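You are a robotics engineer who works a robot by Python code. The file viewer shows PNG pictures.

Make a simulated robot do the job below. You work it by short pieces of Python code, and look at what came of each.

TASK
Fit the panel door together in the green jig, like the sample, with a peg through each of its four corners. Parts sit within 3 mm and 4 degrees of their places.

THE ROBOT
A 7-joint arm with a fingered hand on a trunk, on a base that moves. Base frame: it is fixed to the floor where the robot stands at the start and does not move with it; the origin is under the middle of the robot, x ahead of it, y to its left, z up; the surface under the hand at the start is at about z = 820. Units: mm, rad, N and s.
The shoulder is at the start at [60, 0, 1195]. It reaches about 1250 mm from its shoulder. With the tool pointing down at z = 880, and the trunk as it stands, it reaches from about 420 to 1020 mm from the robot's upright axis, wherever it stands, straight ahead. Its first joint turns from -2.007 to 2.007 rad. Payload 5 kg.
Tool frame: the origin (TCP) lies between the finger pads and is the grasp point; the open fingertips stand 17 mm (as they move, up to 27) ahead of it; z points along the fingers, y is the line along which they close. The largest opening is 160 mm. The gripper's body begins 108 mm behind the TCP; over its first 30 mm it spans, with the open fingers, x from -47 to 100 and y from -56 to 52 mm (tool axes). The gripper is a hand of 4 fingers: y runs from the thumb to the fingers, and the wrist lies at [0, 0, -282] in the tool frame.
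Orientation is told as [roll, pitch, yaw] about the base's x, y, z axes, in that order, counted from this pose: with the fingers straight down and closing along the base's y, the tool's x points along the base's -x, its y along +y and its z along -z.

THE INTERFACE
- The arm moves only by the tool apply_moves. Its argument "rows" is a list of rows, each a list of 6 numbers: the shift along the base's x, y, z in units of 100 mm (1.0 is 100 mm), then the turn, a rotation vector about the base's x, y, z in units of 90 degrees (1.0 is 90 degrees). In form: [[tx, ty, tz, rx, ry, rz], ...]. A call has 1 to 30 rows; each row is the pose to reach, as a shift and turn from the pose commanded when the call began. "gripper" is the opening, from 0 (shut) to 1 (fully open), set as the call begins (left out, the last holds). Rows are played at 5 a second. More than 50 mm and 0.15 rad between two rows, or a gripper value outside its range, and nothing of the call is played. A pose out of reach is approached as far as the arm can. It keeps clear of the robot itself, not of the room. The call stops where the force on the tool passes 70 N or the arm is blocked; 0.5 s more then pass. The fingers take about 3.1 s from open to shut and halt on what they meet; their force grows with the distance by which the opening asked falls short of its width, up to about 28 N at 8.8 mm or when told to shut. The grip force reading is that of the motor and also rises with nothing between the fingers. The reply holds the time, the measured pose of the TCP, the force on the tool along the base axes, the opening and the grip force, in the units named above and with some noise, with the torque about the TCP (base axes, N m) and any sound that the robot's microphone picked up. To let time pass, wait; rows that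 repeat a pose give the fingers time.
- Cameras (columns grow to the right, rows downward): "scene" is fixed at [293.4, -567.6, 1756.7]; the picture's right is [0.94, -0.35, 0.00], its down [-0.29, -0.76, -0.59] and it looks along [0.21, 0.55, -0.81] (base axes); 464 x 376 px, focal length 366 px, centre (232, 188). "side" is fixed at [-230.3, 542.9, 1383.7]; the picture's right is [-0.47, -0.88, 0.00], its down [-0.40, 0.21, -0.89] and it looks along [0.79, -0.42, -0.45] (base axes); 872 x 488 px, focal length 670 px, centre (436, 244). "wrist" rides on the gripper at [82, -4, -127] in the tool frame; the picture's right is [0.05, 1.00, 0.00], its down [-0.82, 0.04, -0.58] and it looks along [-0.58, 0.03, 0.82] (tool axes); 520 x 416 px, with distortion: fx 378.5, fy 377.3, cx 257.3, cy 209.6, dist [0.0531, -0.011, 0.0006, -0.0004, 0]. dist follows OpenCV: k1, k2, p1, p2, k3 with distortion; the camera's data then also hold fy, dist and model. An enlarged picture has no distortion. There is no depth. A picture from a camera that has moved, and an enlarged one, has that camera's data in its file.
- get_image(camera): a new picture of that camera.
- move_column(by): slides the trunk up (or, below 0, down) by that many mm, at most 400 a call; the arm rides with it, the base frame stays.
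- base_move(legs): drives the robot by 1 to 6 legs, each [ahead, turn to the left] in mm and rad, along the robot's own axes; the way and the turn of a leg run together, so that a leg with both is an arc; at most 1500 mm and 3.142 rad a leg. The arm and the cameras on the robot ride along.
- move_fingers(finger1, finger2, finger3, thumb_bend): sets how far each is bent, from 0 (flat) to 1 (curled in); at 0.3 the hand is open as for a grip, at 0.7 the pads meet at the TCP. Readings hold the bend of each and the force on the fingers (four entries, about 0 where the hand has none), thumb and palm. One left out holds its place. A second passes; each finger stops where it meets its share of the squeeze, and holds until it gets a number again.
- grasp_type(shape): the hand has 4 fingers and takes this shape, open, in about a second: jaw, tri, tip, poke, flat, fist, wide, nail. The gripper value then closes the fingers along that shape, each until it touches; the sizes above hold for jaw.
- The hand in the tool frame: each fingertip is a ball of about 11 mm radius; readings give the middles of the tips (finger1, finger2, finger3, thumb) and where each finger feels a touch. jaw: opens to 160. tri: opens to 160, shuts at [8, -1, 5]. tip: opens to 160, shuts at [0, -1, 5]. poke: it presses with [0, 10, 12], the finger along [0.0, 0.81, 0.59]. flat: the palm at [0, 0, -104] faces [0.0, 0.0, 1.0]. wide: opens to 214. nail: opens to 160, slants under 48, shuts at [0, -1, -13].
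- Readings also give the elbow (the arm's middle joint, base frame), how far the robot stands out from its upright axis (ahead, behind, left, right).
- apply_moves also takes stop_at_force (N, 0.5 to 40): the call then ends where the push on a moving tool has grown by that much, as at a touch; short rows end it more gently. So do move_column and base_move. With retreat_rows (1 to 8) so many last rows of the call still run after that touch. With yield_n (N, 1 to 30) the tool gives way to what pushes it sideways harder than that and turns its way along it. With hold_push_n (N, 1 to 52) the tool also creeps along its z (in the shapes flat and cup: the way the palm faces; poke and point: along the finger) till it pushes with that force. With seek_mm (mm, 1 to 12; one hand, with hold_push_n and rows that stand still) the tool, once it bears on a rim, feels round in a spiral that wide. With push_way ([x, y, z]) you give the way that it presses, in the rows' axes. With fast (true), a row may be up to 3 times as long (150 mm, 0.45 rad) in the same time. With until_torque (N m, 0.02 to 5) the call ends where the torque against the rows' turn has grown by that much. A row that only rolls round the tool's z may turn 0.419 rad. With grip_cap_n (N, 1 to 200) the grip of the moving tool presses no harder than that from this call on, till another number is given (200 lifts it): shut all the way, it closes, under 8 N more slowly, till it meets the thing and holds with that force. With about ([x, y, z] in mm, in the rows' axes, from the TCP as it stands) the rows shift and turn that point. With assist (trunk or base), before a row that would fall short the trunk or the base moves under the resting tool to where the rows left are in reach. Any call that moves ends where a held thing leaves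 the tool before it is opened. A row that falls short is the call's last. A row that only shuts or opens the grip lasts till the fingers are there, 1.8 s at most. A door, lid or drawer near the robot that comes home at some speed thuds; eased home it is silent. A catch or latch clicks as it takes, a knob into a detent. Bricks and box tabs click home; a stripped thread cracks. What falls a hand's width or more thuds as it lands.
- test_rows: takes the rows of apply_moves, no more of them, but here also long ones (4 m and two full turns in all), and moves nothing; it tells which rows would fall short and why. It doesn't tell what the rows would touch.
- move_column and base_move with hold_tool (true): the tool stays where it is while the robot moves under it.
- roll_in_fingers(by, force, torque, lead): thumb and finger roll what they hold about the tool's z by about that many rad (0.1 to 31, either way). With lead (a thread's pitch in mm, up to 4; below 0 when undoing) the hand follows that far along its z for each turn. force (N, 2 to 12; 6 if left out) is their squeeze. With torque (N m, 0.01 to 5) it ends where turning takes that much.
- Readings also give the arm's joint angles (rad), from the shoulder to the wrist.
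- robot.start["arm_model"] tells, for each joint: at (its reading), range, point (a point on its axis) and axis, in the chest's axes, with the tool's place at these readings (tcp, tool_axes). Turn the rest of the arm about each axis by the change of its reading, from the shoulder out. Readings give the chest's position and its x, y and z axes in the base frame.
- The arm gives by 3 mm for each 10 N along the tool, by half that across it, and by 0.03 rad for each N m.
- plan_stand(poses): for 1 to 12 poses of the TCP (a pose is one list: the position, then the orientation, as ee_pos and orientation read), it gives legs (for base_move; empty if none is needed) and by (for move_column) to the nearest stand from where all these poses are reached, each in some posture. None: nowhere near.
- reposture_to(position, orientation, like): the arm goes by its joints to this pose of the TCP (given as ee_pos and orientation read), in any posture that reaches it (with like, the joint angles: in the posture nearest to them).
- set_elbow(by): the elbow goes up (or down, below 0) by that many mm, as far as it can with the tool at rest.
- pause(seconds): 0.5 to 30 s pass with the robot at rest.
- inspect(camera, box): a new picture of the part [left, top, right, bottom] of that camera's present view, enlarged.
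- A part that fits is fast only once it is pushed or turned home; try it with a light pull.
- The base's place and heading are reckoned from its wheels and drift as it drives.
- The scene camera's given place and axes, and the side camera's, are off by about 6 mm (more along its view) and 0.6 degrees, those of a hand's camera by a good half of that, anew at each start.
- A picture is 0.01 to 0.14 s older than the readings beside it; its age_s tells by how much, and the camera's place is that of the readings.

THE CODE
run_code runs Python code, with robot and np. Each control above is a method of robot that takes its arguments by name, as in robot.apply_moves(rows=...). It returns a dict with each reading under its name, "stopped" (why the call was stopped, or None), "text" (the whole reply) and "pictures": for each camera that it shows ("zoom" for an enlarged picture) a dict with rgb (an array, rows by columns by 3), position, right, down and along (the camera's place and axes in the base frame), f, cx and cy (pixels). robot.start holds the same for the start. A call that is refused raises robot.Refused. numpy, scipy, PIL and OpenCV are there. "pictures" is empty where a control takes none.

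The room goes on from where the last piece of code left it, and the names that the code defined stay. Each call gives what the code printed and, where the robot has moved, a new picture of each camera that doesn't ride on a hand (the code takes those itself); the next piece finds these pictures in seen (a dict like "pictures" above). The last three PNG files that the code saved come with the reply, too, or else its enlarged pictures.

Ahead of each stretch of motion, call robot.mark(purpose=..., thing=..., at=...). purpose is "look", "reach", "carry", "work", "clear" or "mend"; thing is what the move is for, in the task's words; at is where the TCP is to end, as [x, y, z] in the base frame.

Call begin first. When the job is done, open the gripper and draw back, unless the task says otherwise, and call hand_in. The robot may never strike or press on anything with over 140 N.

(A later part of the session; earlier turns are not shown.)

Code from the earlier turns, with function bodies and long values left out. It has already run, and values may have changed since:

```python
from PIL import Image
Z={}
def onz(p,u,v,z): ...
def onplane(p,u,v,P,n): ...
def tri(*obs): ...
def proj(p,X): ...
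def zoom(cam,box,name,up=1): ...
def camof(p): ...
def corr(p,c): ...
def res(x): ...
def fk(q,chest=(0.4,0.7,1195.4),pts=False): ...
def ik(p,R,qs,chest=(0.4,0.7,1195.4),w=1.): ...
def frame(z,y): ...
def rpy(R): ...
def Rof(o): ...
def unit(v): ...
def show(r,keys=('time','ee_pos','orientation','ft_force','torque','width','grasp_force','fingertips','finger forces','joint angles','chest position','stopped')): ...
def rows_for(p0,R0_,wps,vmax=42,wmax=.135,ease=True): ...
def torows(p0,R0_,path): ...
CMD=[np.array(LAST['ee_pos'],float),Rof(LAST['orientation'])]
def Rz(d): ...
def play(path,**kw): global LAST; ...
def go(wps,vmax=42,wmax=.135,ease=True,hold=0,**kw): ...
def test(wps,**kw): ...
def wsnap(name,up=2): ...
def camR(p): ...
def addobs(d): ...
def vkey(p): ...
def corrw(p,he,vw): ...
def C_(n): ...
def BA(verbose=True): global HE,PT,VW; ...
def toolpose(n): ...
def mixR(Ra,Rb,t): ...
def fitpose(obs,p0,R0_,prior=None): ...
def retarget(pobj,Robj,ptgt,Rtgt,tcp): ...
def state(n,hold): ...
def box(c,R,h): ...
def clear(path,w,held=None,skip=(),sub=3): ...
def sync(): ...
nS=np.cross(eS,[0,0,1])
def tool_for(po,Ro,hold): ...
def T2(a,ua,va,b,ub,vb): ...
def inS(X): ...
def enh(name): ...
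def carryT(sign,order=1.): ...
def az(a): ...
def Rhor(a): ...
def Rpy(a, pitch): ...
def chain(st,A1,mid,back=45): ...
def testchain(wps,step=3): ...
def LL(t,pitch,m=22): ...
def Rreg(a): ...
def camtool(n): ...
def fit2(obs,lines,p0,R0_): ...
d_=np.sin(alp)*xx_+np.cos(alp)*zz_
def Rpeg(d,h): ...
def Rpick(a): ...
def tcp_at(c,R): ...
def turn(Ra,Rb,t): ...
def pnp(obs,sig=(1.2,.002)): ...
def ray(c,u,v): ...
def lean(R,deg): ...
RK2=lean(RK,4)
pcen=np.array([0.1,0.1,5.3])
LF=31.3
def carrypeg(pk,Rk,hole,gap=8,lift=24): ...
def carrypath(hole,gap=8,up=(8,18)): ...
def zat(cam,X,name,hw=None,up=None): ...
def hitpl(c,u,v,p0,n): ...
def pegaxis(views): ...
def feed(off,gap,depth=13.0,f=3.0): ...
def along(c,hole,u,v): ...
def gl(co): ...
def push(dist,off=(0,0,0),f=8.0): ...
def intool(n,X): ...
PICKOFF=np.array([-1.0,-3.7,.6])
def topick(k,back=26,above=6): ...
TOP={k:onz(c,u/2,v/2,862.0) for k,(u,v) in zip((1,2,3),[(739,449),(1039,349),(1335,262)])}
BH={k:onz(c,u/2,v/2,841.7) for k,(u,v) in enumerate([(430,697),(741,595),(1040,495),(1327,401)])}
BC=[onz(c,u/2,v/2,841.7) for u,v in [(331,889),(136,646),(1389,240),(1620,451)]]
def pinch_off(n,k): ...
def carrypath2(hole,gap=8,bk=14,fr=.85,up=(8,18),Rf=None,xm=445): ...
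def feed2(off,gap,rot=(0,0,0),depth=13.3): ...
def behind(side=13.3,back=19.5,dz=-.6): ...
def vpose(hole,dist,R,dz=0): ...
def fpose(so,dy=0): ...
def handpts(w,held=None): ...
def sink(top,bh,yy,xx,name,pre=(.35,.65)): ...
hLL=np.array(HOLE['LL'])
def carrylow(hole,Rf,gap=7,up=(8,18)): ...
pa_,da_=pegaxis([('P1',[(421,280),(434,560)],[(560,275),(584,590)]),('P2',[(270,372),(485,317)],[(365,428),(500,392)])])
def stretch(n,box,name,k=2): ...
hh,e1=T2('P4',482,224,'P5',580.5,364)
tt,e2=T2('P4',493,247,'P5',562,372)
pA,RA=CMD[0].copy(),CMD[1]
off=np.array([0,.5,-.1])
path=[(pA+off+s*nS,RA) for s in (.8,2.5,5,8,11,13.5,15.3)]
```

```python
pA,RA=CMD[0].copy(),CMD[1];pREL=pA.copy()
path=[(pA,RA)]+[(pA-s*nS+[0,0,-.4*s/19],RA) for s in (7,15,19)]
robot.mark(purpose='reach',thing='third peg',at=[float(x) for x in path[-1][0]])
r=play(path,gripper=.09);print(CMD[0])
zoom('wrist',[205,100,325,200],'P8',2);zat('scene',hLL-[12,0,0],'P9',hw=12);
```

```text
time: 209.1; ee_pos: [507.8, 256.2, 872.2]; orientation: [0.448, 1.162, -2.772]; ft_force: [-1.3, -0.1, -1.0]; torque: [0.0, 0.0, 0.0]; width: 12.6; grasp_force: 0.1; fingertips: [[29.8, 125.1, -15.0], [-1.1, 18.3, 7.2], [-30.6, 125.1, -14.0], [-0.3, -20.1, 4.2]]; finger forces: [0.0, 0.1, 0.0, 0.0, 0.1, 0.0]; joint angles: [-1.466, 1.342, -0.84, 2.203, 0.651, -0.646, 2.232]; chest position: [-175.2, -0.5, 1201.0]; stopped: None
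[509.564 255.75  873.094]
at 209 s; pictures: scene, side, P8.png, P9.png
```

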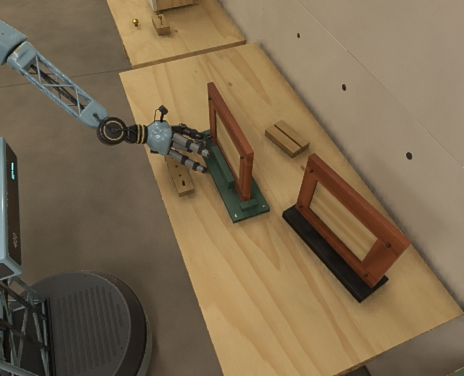

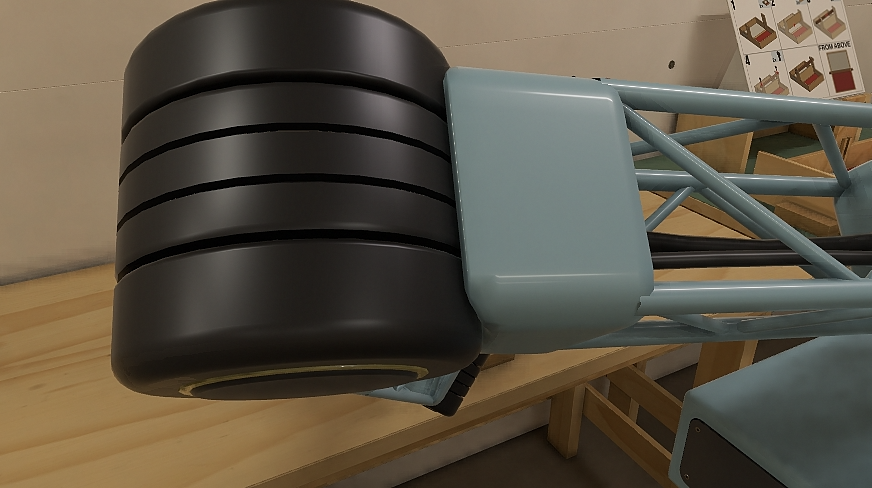

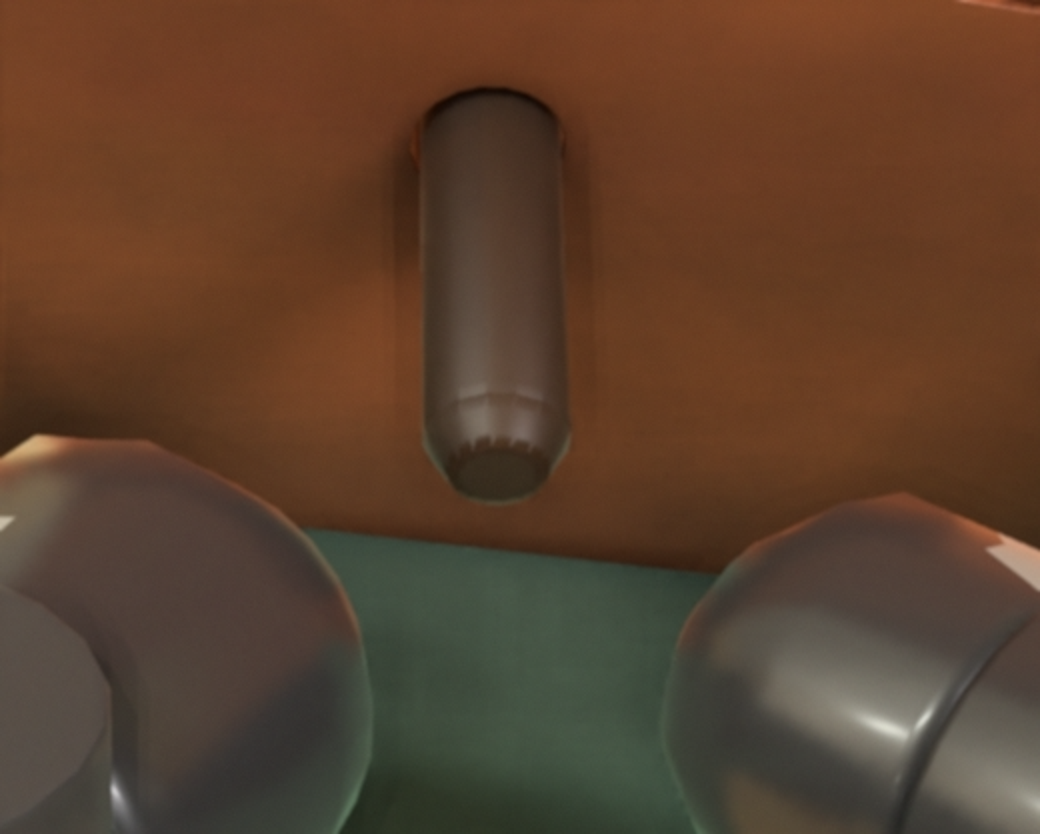

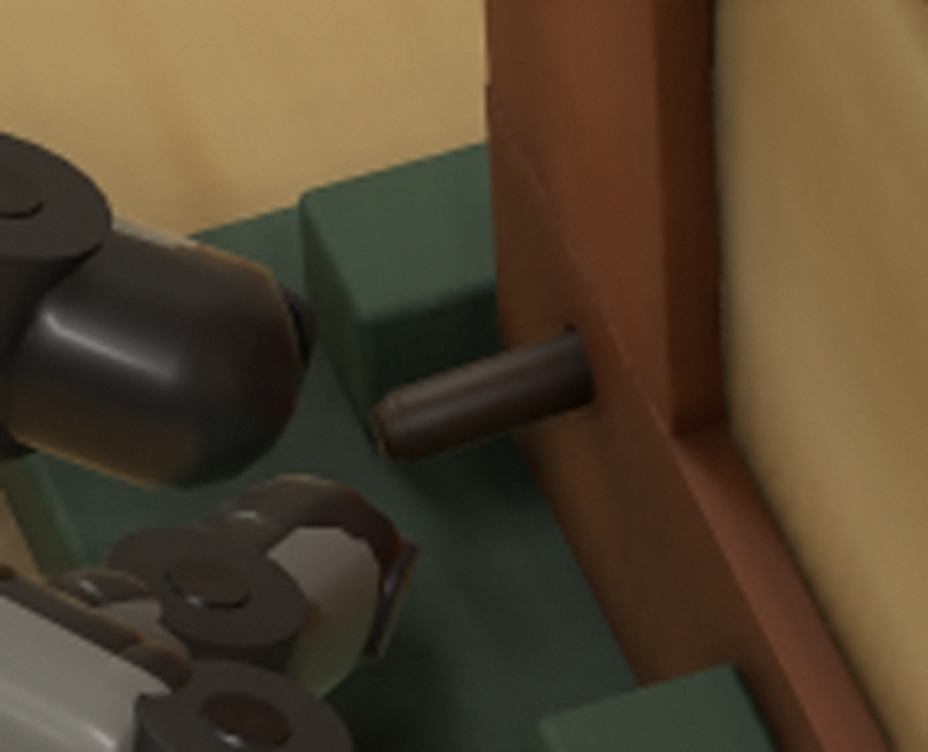

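```python
c=C_('P9');print(along(c,hLL,580.5,364),along(c,hLL,380,433))
RA=CMD[1]
path=[(pREL-s*nS+[0,dy,dz],RA) for s,dy,dz in((18.7,.7,-.4),(17.5,1.0,-.4),(14.5,1.0,-.4),(11,.8,-.4),(7.5,.6,-.3),(4.5,.5,-.3),(2.2,.4,-.3))]
robot.mark(purpose='work',thing='third peg',at=[float(x) for x in path[-1][0]])
r=play(path,gripper=0,grip_cap_n=5,stop_at_force=6);print(CMD[0])
zoom('wrist',[205,100,325,200],'PA',2);zat('scene',hLL-[12,0,0],'PB',hw=12);
```

```text
(np.float64(0.25), np.float64(1.7)) (np.float64(22.75), np.float64(13.9))
time: 211.4; ee_pos: [526.4, 254.7, 872.9]; orientation: [0.448, 1.162, -2.77]; ft_force: [-0.4, -0.7, -0.1]; torque: [0.01, -0.01, 0.05]; width: 0.0; grasp_force: 4.8; fingertips: [[30.2, 106.7, -0.9], [0.0, 6.5, 5.6], [-29.9, 105.2, -1.7], [0.9, -10.1, 3.0]]; finger forces: [0.1, 0.0, 0.0, 0.0, 0.0, 0.1]; joint angles: [-1.435, 1.34, -0.845, 2.169, 0.635, -0.639, 2.218]; chest position: [-175.1, -0.3, 1201.0]; stopped: None
[526.363 256.364 873.194]
at 211 s; pictures: scene, side, PA.png, PB.png
```

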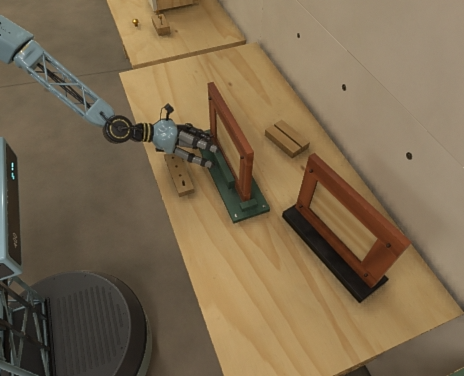

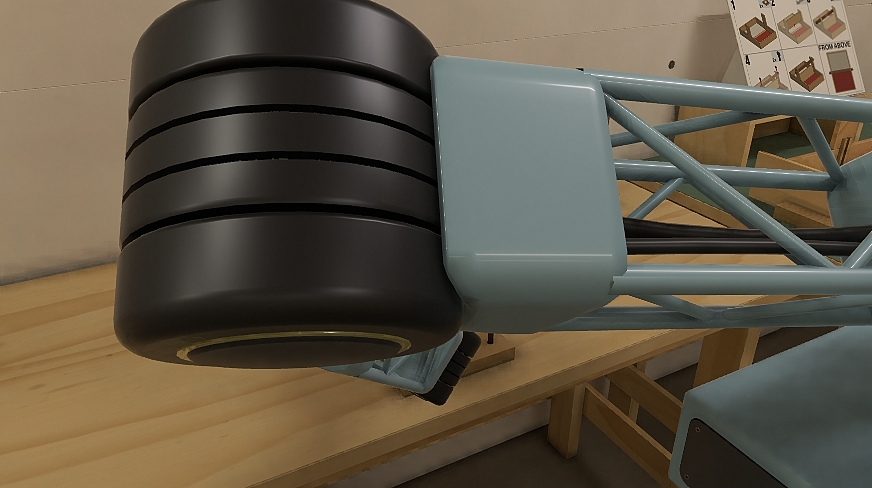

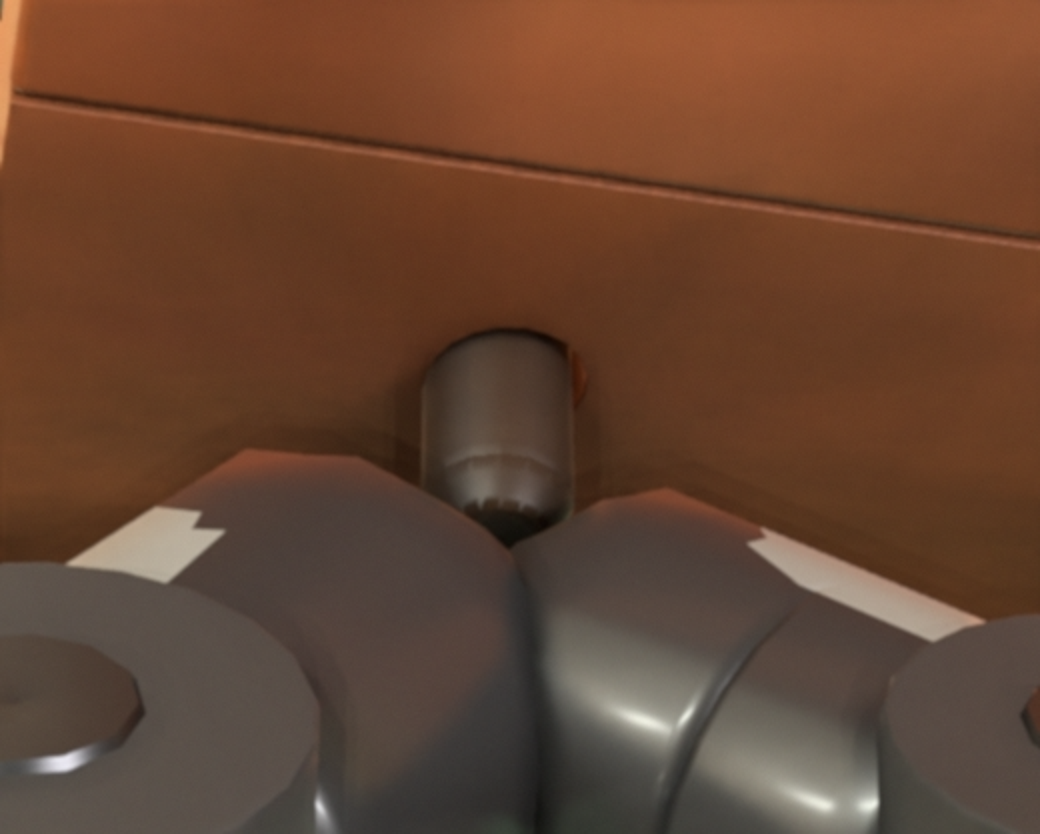

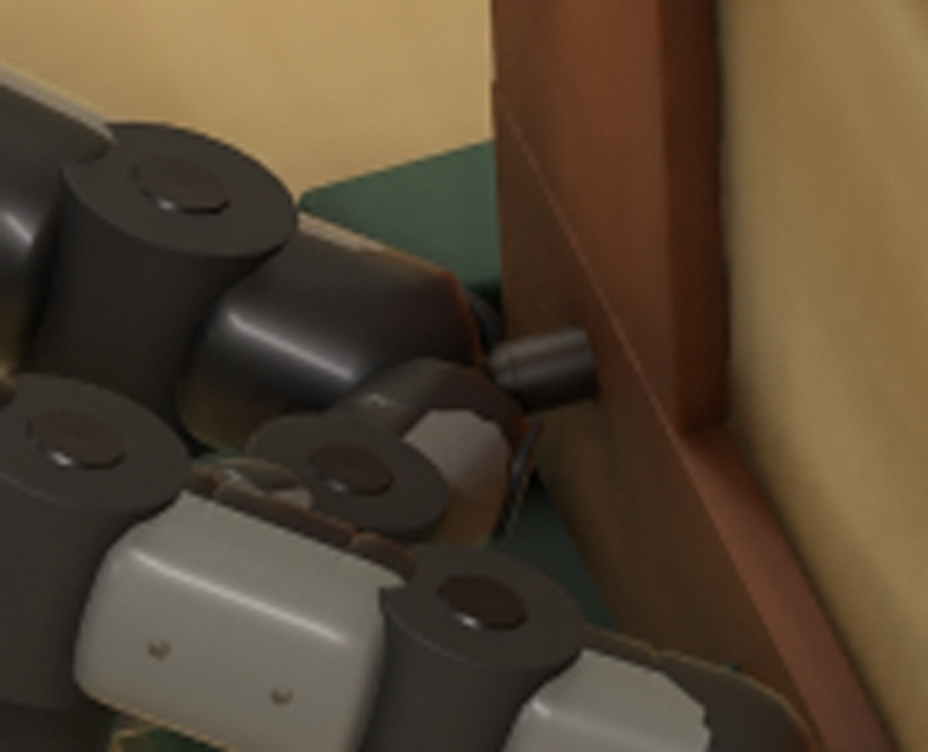

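```python
pA,RA=CMD[0].copy(),CMD[1]
path=[(pA+s*nS+[0,-.3,0],RA) for s in (1.0,1.8)]
robot.mark(purpose='work',thing='third peg',at=[float(x) for x in path[-1][0]])
r=play(path,stop_at_force=6);print(CMD[0])
zoom('wrist',[205,100,325,200],'PC',2);zat('scene',hLL-[12,0,0],'PD',hw=12);
```

```text
time: 212.3; ee_pos: [528.8, 255.9, 872.7]; orientation: [0.448, 1.162, -2.77]; ft_force: [0.4, -0.6, -0.4]; torque: [-0.01, 0.02, 0.01]; width: 0.0; grasp_force: 3.6; fingertips: [[30.3, 103.8, -0.4], [0.7, 7.2, 6.4], [-29.7, 103.2, 0.0], [0.9, -10.1, 3.0]]; finger forces: [0.1, 0.1, 0.0, 0.0, 0.0, 0.1]; joint angles: [-1.429, 1.34, -0.846, 2.168, 0.634, -0.639, 2.217]; chest position: [-175.2, -0.3, 1201.0]; stopped: None
[528.163 256.087 873.194]
at 212 s; pictures: scene, side, PC.png, PD.png
```

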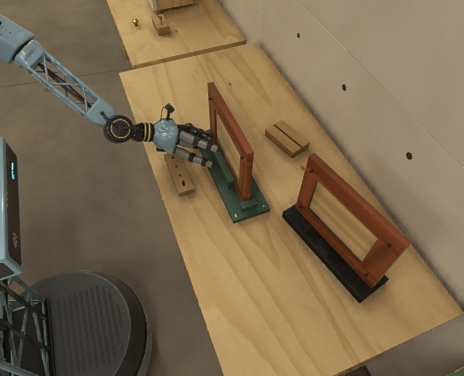

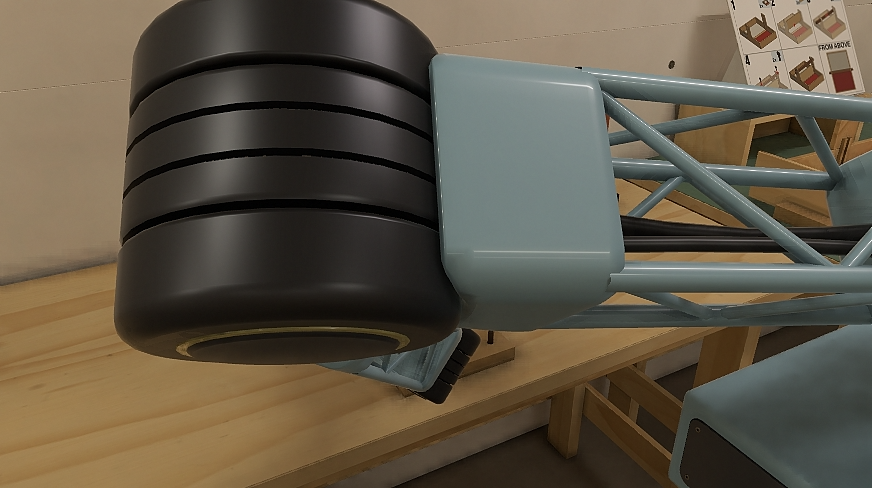

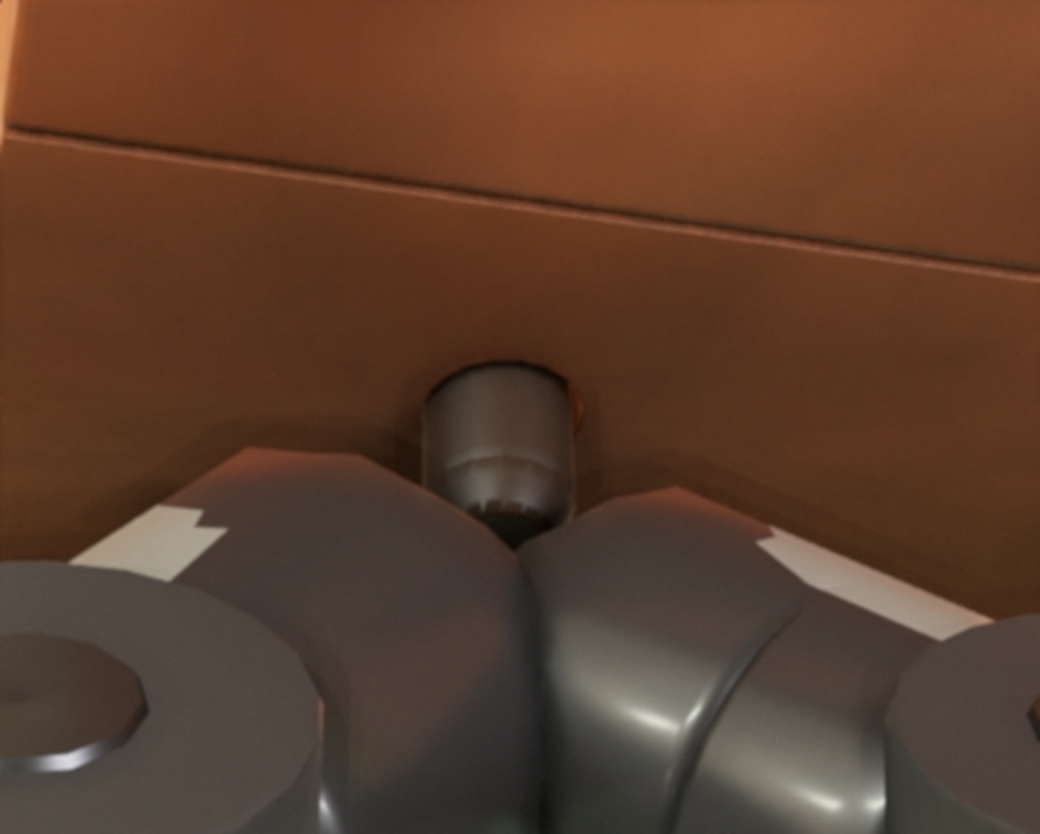

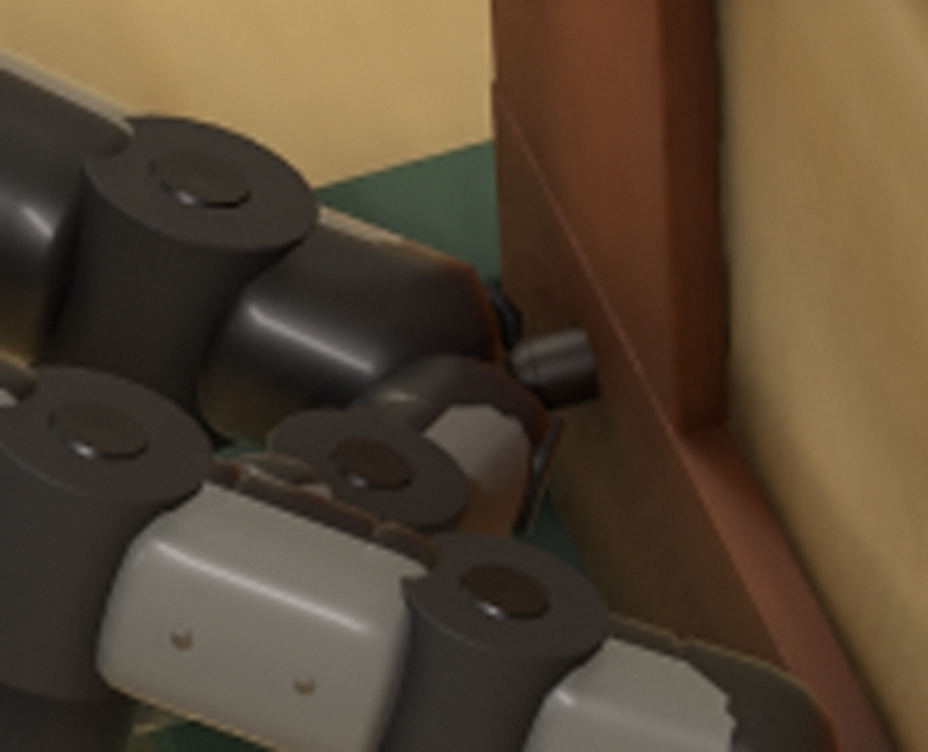

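```python
pA,RA=CMD[0].copy(),CMD[1];pk=TOP[3]+PICKOFF+[-.5,.8,0]
wp=[(pA-16*nS+[0,0,5],mixR(RA,RK2,.03)),(pA-36*nS+[0,-8,28],mixR(RA,RK2,.18)),(np.array([447,175,938.]),mixR(RA,RK2,.58)),(pk+[0,0,45],mixR(RA,RK2,.97)),(pk+[0,0,6.5],RK2)]
path=rows_for(pA,RA,wp,vmax=35,wmax=.135);print(len(path));clear(path,22,skip=('table','panel'))
t_=robot.test_rows(rows=torows(*CMD,path))['text'];print(t_[:120])
```

```text
16
   jigbase (13.9, 1, [-30.0, 100.0, 2.0]) [13.9, 23.0, 36.7, 46.7, 56.1, 66.3, 76.1, 84.6, 91.0, 93.5, 94.9, 96.0, 96.1, 93.3, 80.4, 66.2]
   stile (7.8, 1, [7.0, -25.0, 18.0]) [7.8, 21.7, 30.9, 38.9, 48.7, 58.8, 68.5, 77.5, 85.4, 92.6, 100.4, 108.5, 110.8, 102.3, 86.5, 77.4]
   jaws (11.6, 1, [0.0, 33.0, -6.0]) [11.6, 21.9, 30.1, 36.3, 45.4, 57.0, 62.1, 67.5, 74.3, 80.1, 86.1, 92.4, 97.9, 93.3, 75.7, 62.2]
   railA (15.4, 1, [6.0, 19.0, 19.0]) [15.4, 24.6, 31.5, 38.5, 46.3, 54.1, 61.8, 71.0, 75.0, 75.9, 81.2, 90.6, 101.3, 110.3, 115.1, 116.0]
   pegblock (6.0, 16, [6.0, 19.0, 19.0]) [28.6, 31.8, 33.1, 31.5, 33.4, 40.5, 47.4, 53.4, 58.6, 65.4, 68.9, 63.9, 56.7, 47.8, 26.5, 6.0]
   pegs (2.2, 16, [0.0, -23.0, 4.0]) [48.7, 38.5, 29.9, 24.4, 23.5, 23.7, 27.4, 36.5, 47.1, 58.3, 50.5, 43.9, 37.5, 31.5, 15.4, 2.2]
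every row is in reach
fingertips at the last pose, as now bent (base frame): [[330.0, 35.0, 859.0], [399.0, 114.0, 864.0
at 212 s; pictures: scene, side
```

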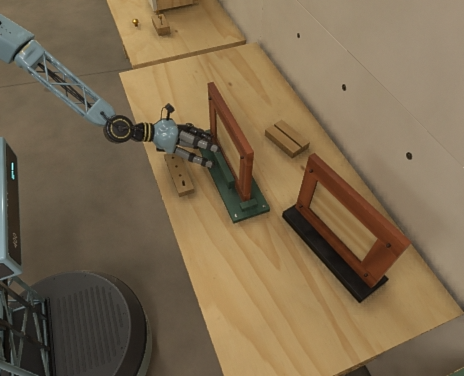

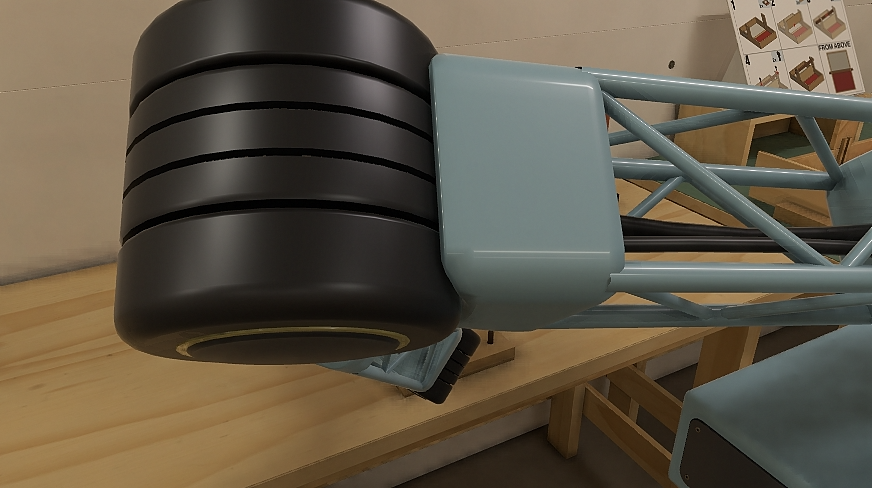

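```python
robot.mark(purpose='reach',thing='fourth peg',at=[float(x) for x in path[-1][0]])
r=play(path,gripper=.17)
wsnap('Q1');zat('side',TOP[3],'Q2');zoom('wrist',[170,100,370,260],'Q3',2);
```

```text
time: 216.1; ee_pos: [408.3, 113.5, 869.5]; orientation: [0.01, -0.383, 2.12]; ft_force: [1.0, 0.7, 1.5]; torque: [0.03, 0.01, 0.06]; width: 28.2; grasp_force: 0.1; fingertips: [[29.4, 121.8, -11.7], [0.1, 24.4, 6.2], [-30.1, 124.9, -15.1], [-0.8, -26.0, 4.5]]; finger forces: [0.0, 0.0, 0.0, 0.1, 0.1, 0.1]; joint angles: [-0.209, 0.747, -0.197, 2.019, 0.73, 0.735, 2.002]; chest position: [-174.1, -0.4, 1198.8]; stopped: None
at 216 s; pictures: scene, side, Q1.png, Q2.png, Q3.png
```

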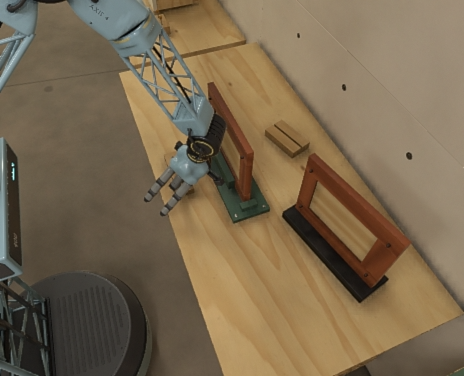

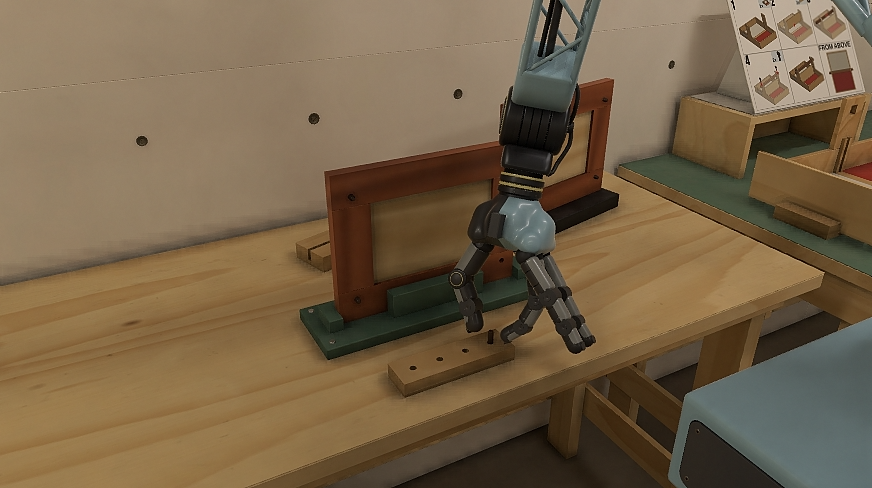

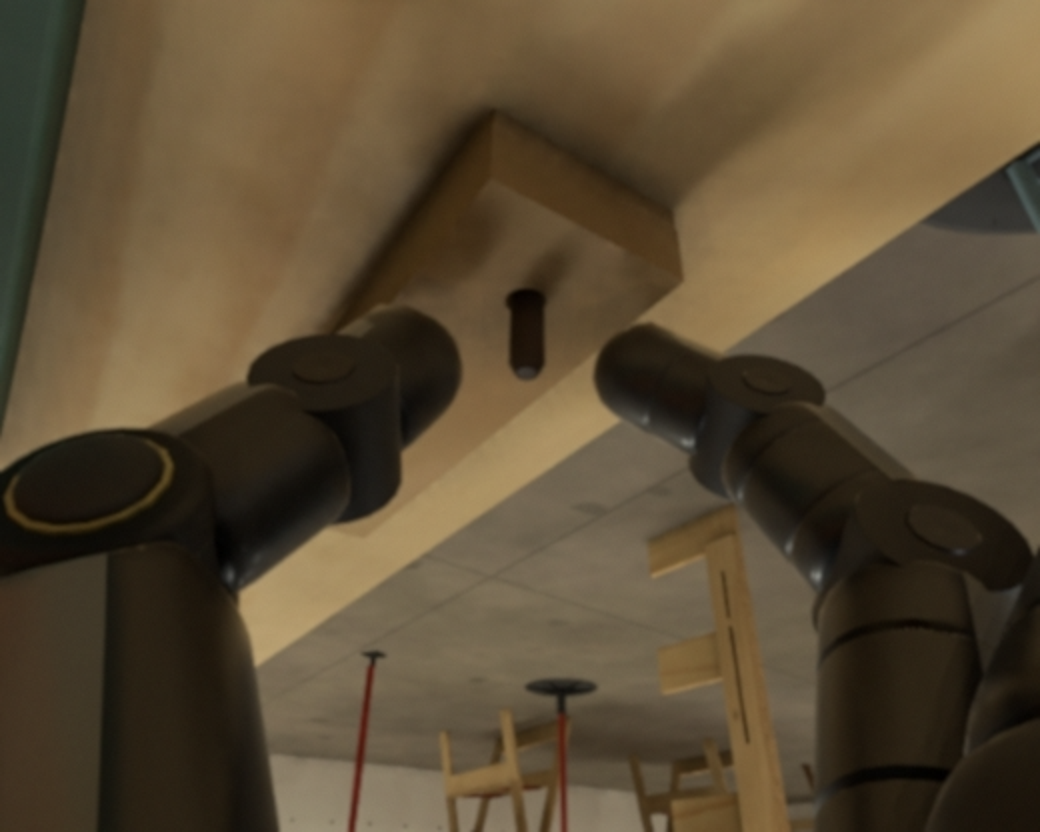

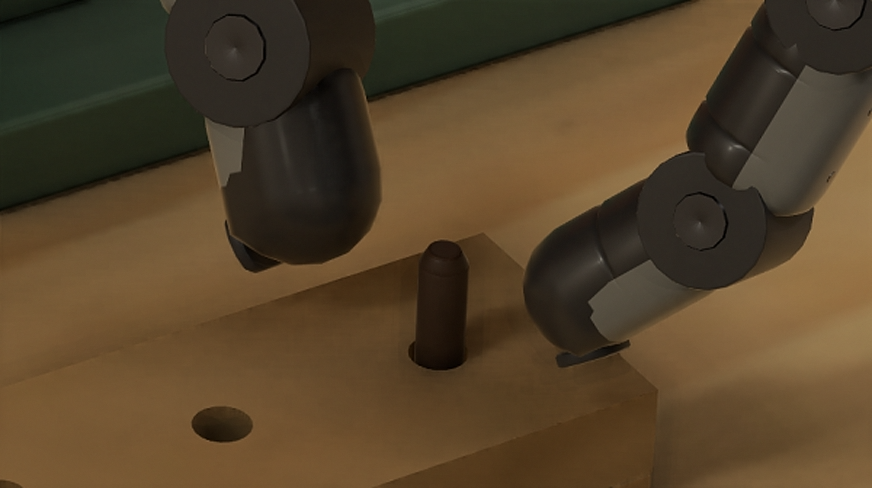

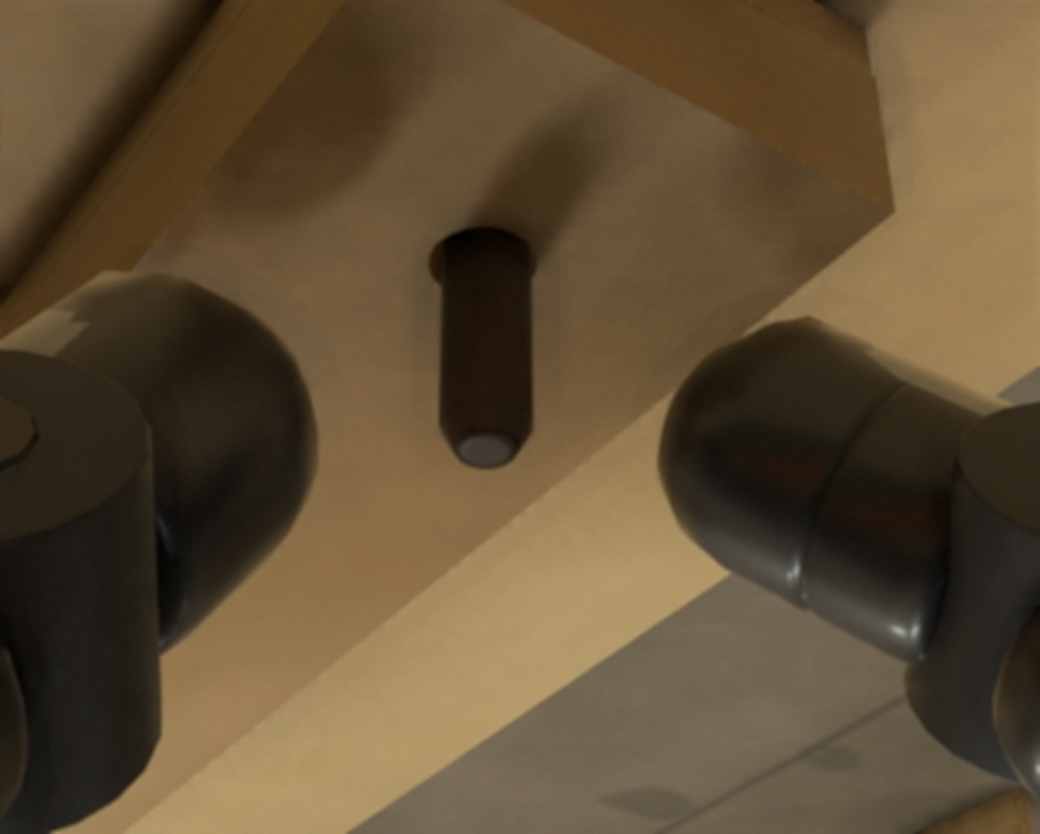

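```python
c=C_('Q2');print(onz(c,222,424,841.7)-BH[2],onz(c,444,250,862)-TOP[3],onz(c,658,391,841.7)-BC[3],onz(c,484,233,841.7)-BC[2])
pnp([('Q3',486,450,TOP[3]),('Q3',483,262,BH[3]),('Q3',893,211,BC[3]),('Q1',493,181,BC[2]),('Q1',364,537,BC[0]),('Q1',683,279,BC[3])])
top,bh,yy,xx=pinch_off('Q3',3)
# cross-check: middle of the two joint caps in the side view, against the second and third picks
def capmid(n,a,b,X):
    c=C_(n);m=(np.array(a)+b)/2;o,d=ray(c,*m);s=(X-o)@d;return o+s*d-X
Xo=np.array([0,0,18.])
for n,a,b,k,t in(('L2',(236,52),(671,231),1,[-.56,-.05,-1.68]),('O2',(162,8),(766,227),2,[-.16,-1.58,-2.88]),('Q2',(235,47),(701,222),3,[top@yy,top@xx,top[2]])):
    c=C_(n);pin=TOP[k]-(yy*t[0]+xx*t[1]+[0,0,t[2]]);v=capmid(n,a,b,pin+Xo);print(n,v@c['right'],v@c['down'])
```

```text
[-0.099  0.066  0.   ] [-0.334  0.08   0.   ] [-0.17  -0.065  0.   ] [-0.188  0.081  0.   ]
pnp [1.96 0.08 1.57] [ 0.7 -0.2 -0.4] [0.9, 2.2, -0.1, -0.7, -0.7, -0.3, -1.5, -4.4, 0.4, 0.3, 0.2, 1.9]
top: along pinch -0.25 across -3.20 dz -1.95 | hole: -0.81 -2.73 -22.25
L2 1.3054725108410663 -0.11778232202013547
O2 2.4523601758223363 -1.3432645356944946
Q2 1.4247184744364816 0.29303445545102674
at 216 s; pictures: none, as the robot has not moved
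```

```python
pA,RA=CMD[0].copy(),CMD[1];off=yy*.5+xx*-1.9
robot.mark(purpose='reach',thing='fourth peg',at=[float(x) for x in pA+off-[0,0,6]])
r=play([(pA+off*w-[0,0,z],RA) for w,z in((.6,1.2),(1,2.6),(1,3.6))],gripper=.11);print(CMD[0])
wsnap('Q4');zat('side',TOP[3],'Q5');zoom('wrist',[170,100,370,260],'Q6',2);
```

```text
time: 217.2; ee_pos: [407.3, 116.1, 864.9]; orientation: [0.008, -0.382, 2.119]; ft_force: [0.1, 0.1, -0.4]; torque: [-0.01, 0.0, 0.03]; width: 17.6; grasp_force: 0.0; fingertips: [[29.9, 120.6, -10.2], [-0.2, 17.8, 5.7], [-29.9, 123.2, -13.9], [0.4, -21.1, 3.6]]; finger forces: [0.1, 0.1, 0.0, 0.0, 0.0, 0.1]; joint angles: [-0.211, 0.749, -0.194, 2.025, 0.737, 0.724, 2.0]; chest position: [-173.9, -0.4, 1198.8]; stopped: None
[405.311 117.279 865.5  ]
at 217 s; pictures: scene, side, Q4.png, Q5.png, Q6.png
```

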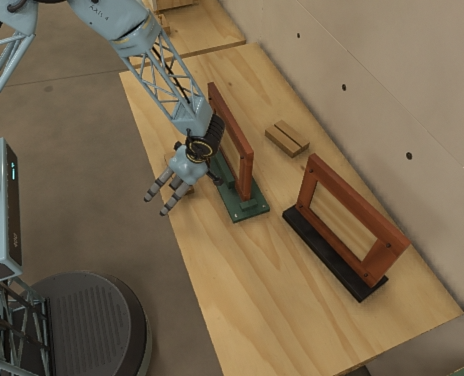

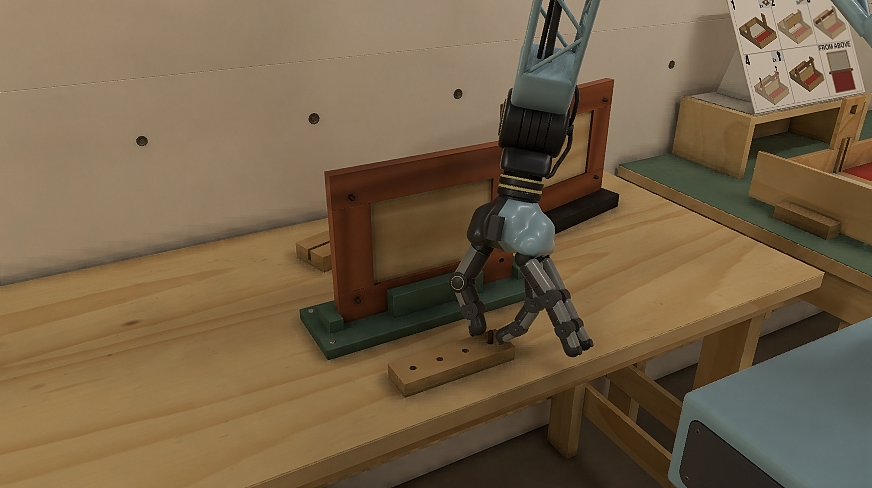

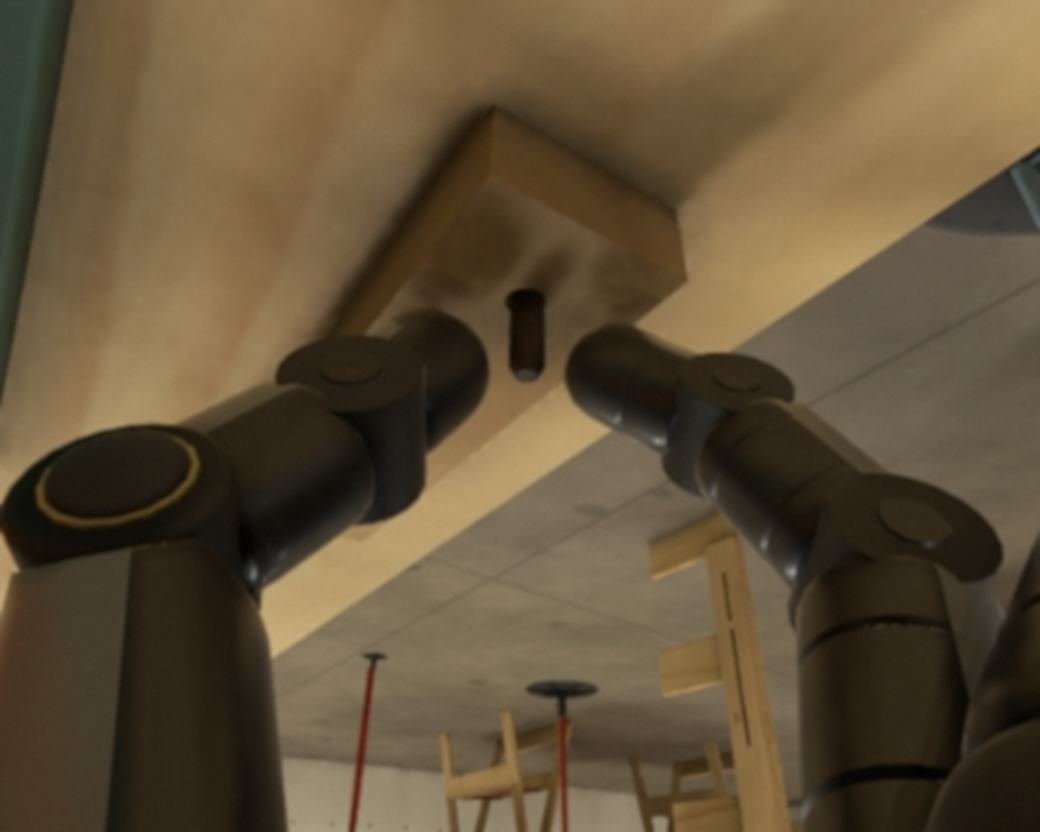

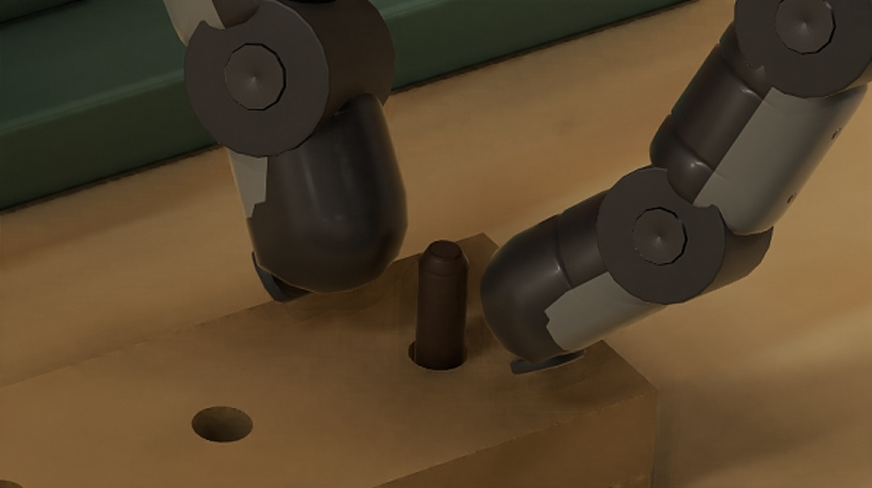

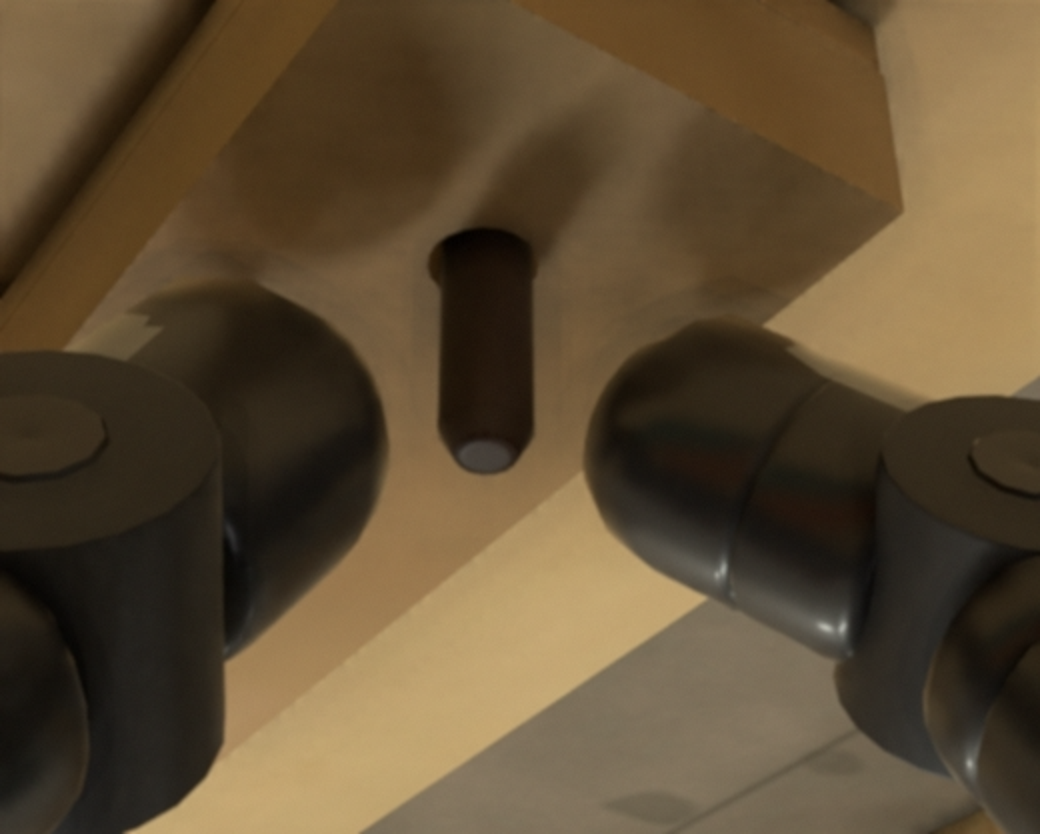

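```python
pnp([('Q6',486,455,TOP[3]),('Q6',483,263,BH[3]),('Q6',903,211,BC[3]),('Q4',493,177,BC[2]),('Q4',361,542,BC[0]),('Q4',688,279,BC[3])])
top,bh,yy,xx=pinch_off('Q6',3)
c=C_('Q5');pin=TOP[3]-top;v=capmid('Q5',(255,76),(660,236),pin+Xo);print(v@c['right'],v@c['down'])
assert abs(top@xx)<1.5
pA,RA=CMD[0].copy(),CMD[1];off=yy*(top@yy+.5)+xx*(top@xx-.1);dz=-bh[2]-16.3
robot.mark(purpose='reach',thing='fourth peg',at=[float(x) for x in pA+off-[0,0,dz]])
r=play([(pA+off-[0,0,z],RA) for z in (dz*.4,dz-.3,dz+.3,dz+.9,dz+1.5,dz+2.1)],gripper=.08,stop_at_force=2.0)
print(r['text'].split('touch:')[1].split('\n')[0] if 'touch:' in r['text'] else 'no touch')
zoom('wrist',[220,140,300,204],'Q7',2);
```

```text
pnp [ 0.94 -1.01 -0.15] [-0.5 -0.6  0.8] [1.3, 2.4, 0.3, -0.9, -0.6, -0.6, -2.3, -3.5, 1.5, -0.9, -0.9, 1.7]
top: along pinch -0.37 across -0.32 dz 0.65 | hole: -0.91 0.12 -19.65
1.057611254603375 0.05678196046488618
time: 218.5; ee_pos: [406.2, 115.8, 862.0]; orientation: [0.007, -0.382, 2.119]; ft_force: [0.0, -1.0, 1.4]; torque: [0.01, -0.07, -0.05]; width: 11.9; grasp_force: 0.0; fingertips: [[29.6, 125.1, -15.3], [0.5, 16.1, 5.8], [-30.1, 124.1, -15.0], [0.1, -19.7, 3.7]]; finger forces: [0.0, 0.0, 0.0, 0.0, 1.8, 0.1]; joint angles: [-0.208, 0.752, -0.19, 2.028, 0.74, 0.717, 1.993]; chest position: [-174.0, -0.4, 1198.8]; stopped: stopped in row 4: the force on the tool changed by as much as was asked; the commanded pose now lies on the row's line, as far along as the tool got
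 [-, -, -, [7.8, -20.9, 19.1]]
at 219 s; pictures: scene, side, Q7.png
```

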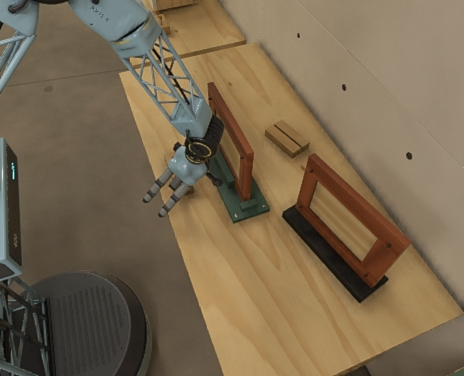

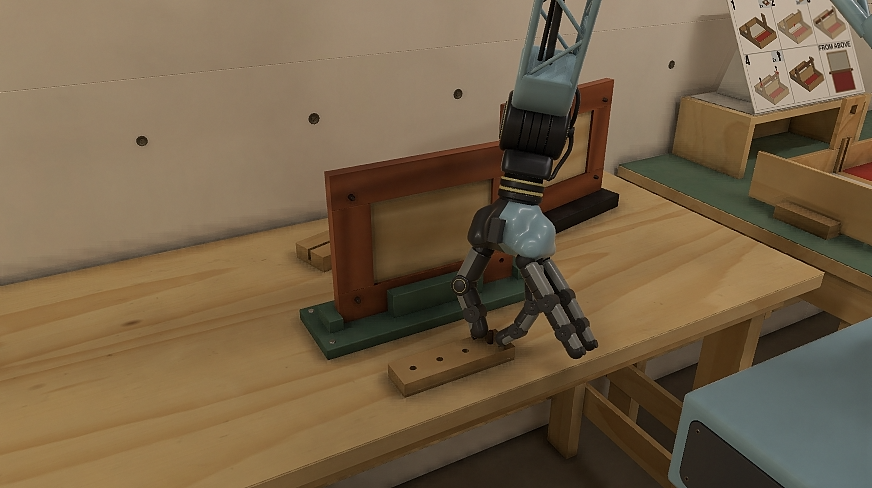

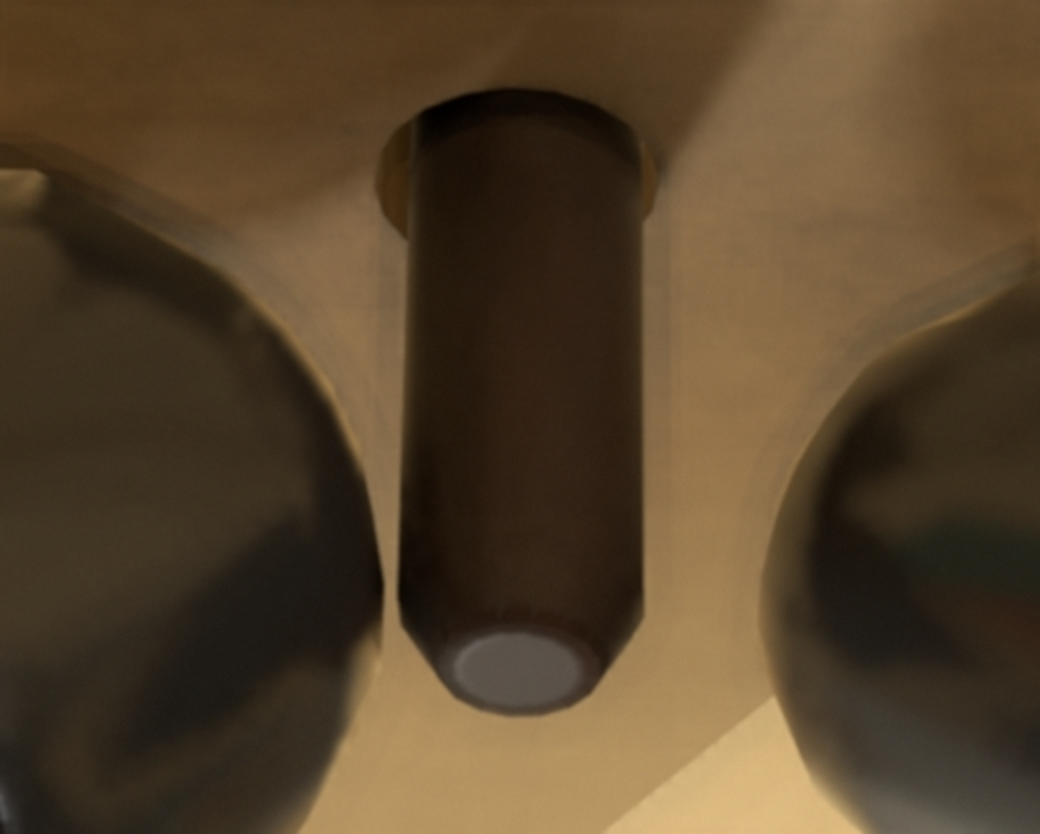

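```python
pA,RA=CMD[0].copy(),CMD[1];off=xx*1.9-yy*.9
robot.mark(purpose='reach',thing='fourth peg',at=[float(x) for x in pA+off])
r=play([(pA+off*w+[0,0,z],RA) for w,z in((.5,.8),(1,.7),(1,.1),(1,-.3))])
print(r['text'].split('touch:')[1].split('\n')[0] if 'touch:' in r['text'] else 'no touch')
zoom('wrist',[220,140,300,204],'Q8',2);
```

```text
time: 219.5; ee_pos: [407.7, 115.5, 864.1]; orientation: [0.008, -0.382, 2.119]; ft_force: [-0.7, 0.2, 0.0]; torque: [-0.07, 0.02, 0.02]; width: 12.4; grasp_force: 0.1; fingertips: [[29.6, 125.1, -15.3], [0.5, 16.1, 5.8], [-30.1, 124.1, -15.0], [0.1, -19.7, 3.7]]; finger forces: [0.0, 0.0, 0.0, 0.0, 0.0, 0.0]; joint angles: [-0.209, 0.754, -0.192, 2.023, 0.737, 0.723, 1.997]; chest position: [-173.9, -0.4, 1198.8]; stopped: None
no touch
at 220 s; pictures: scene, side, Q8.png
```

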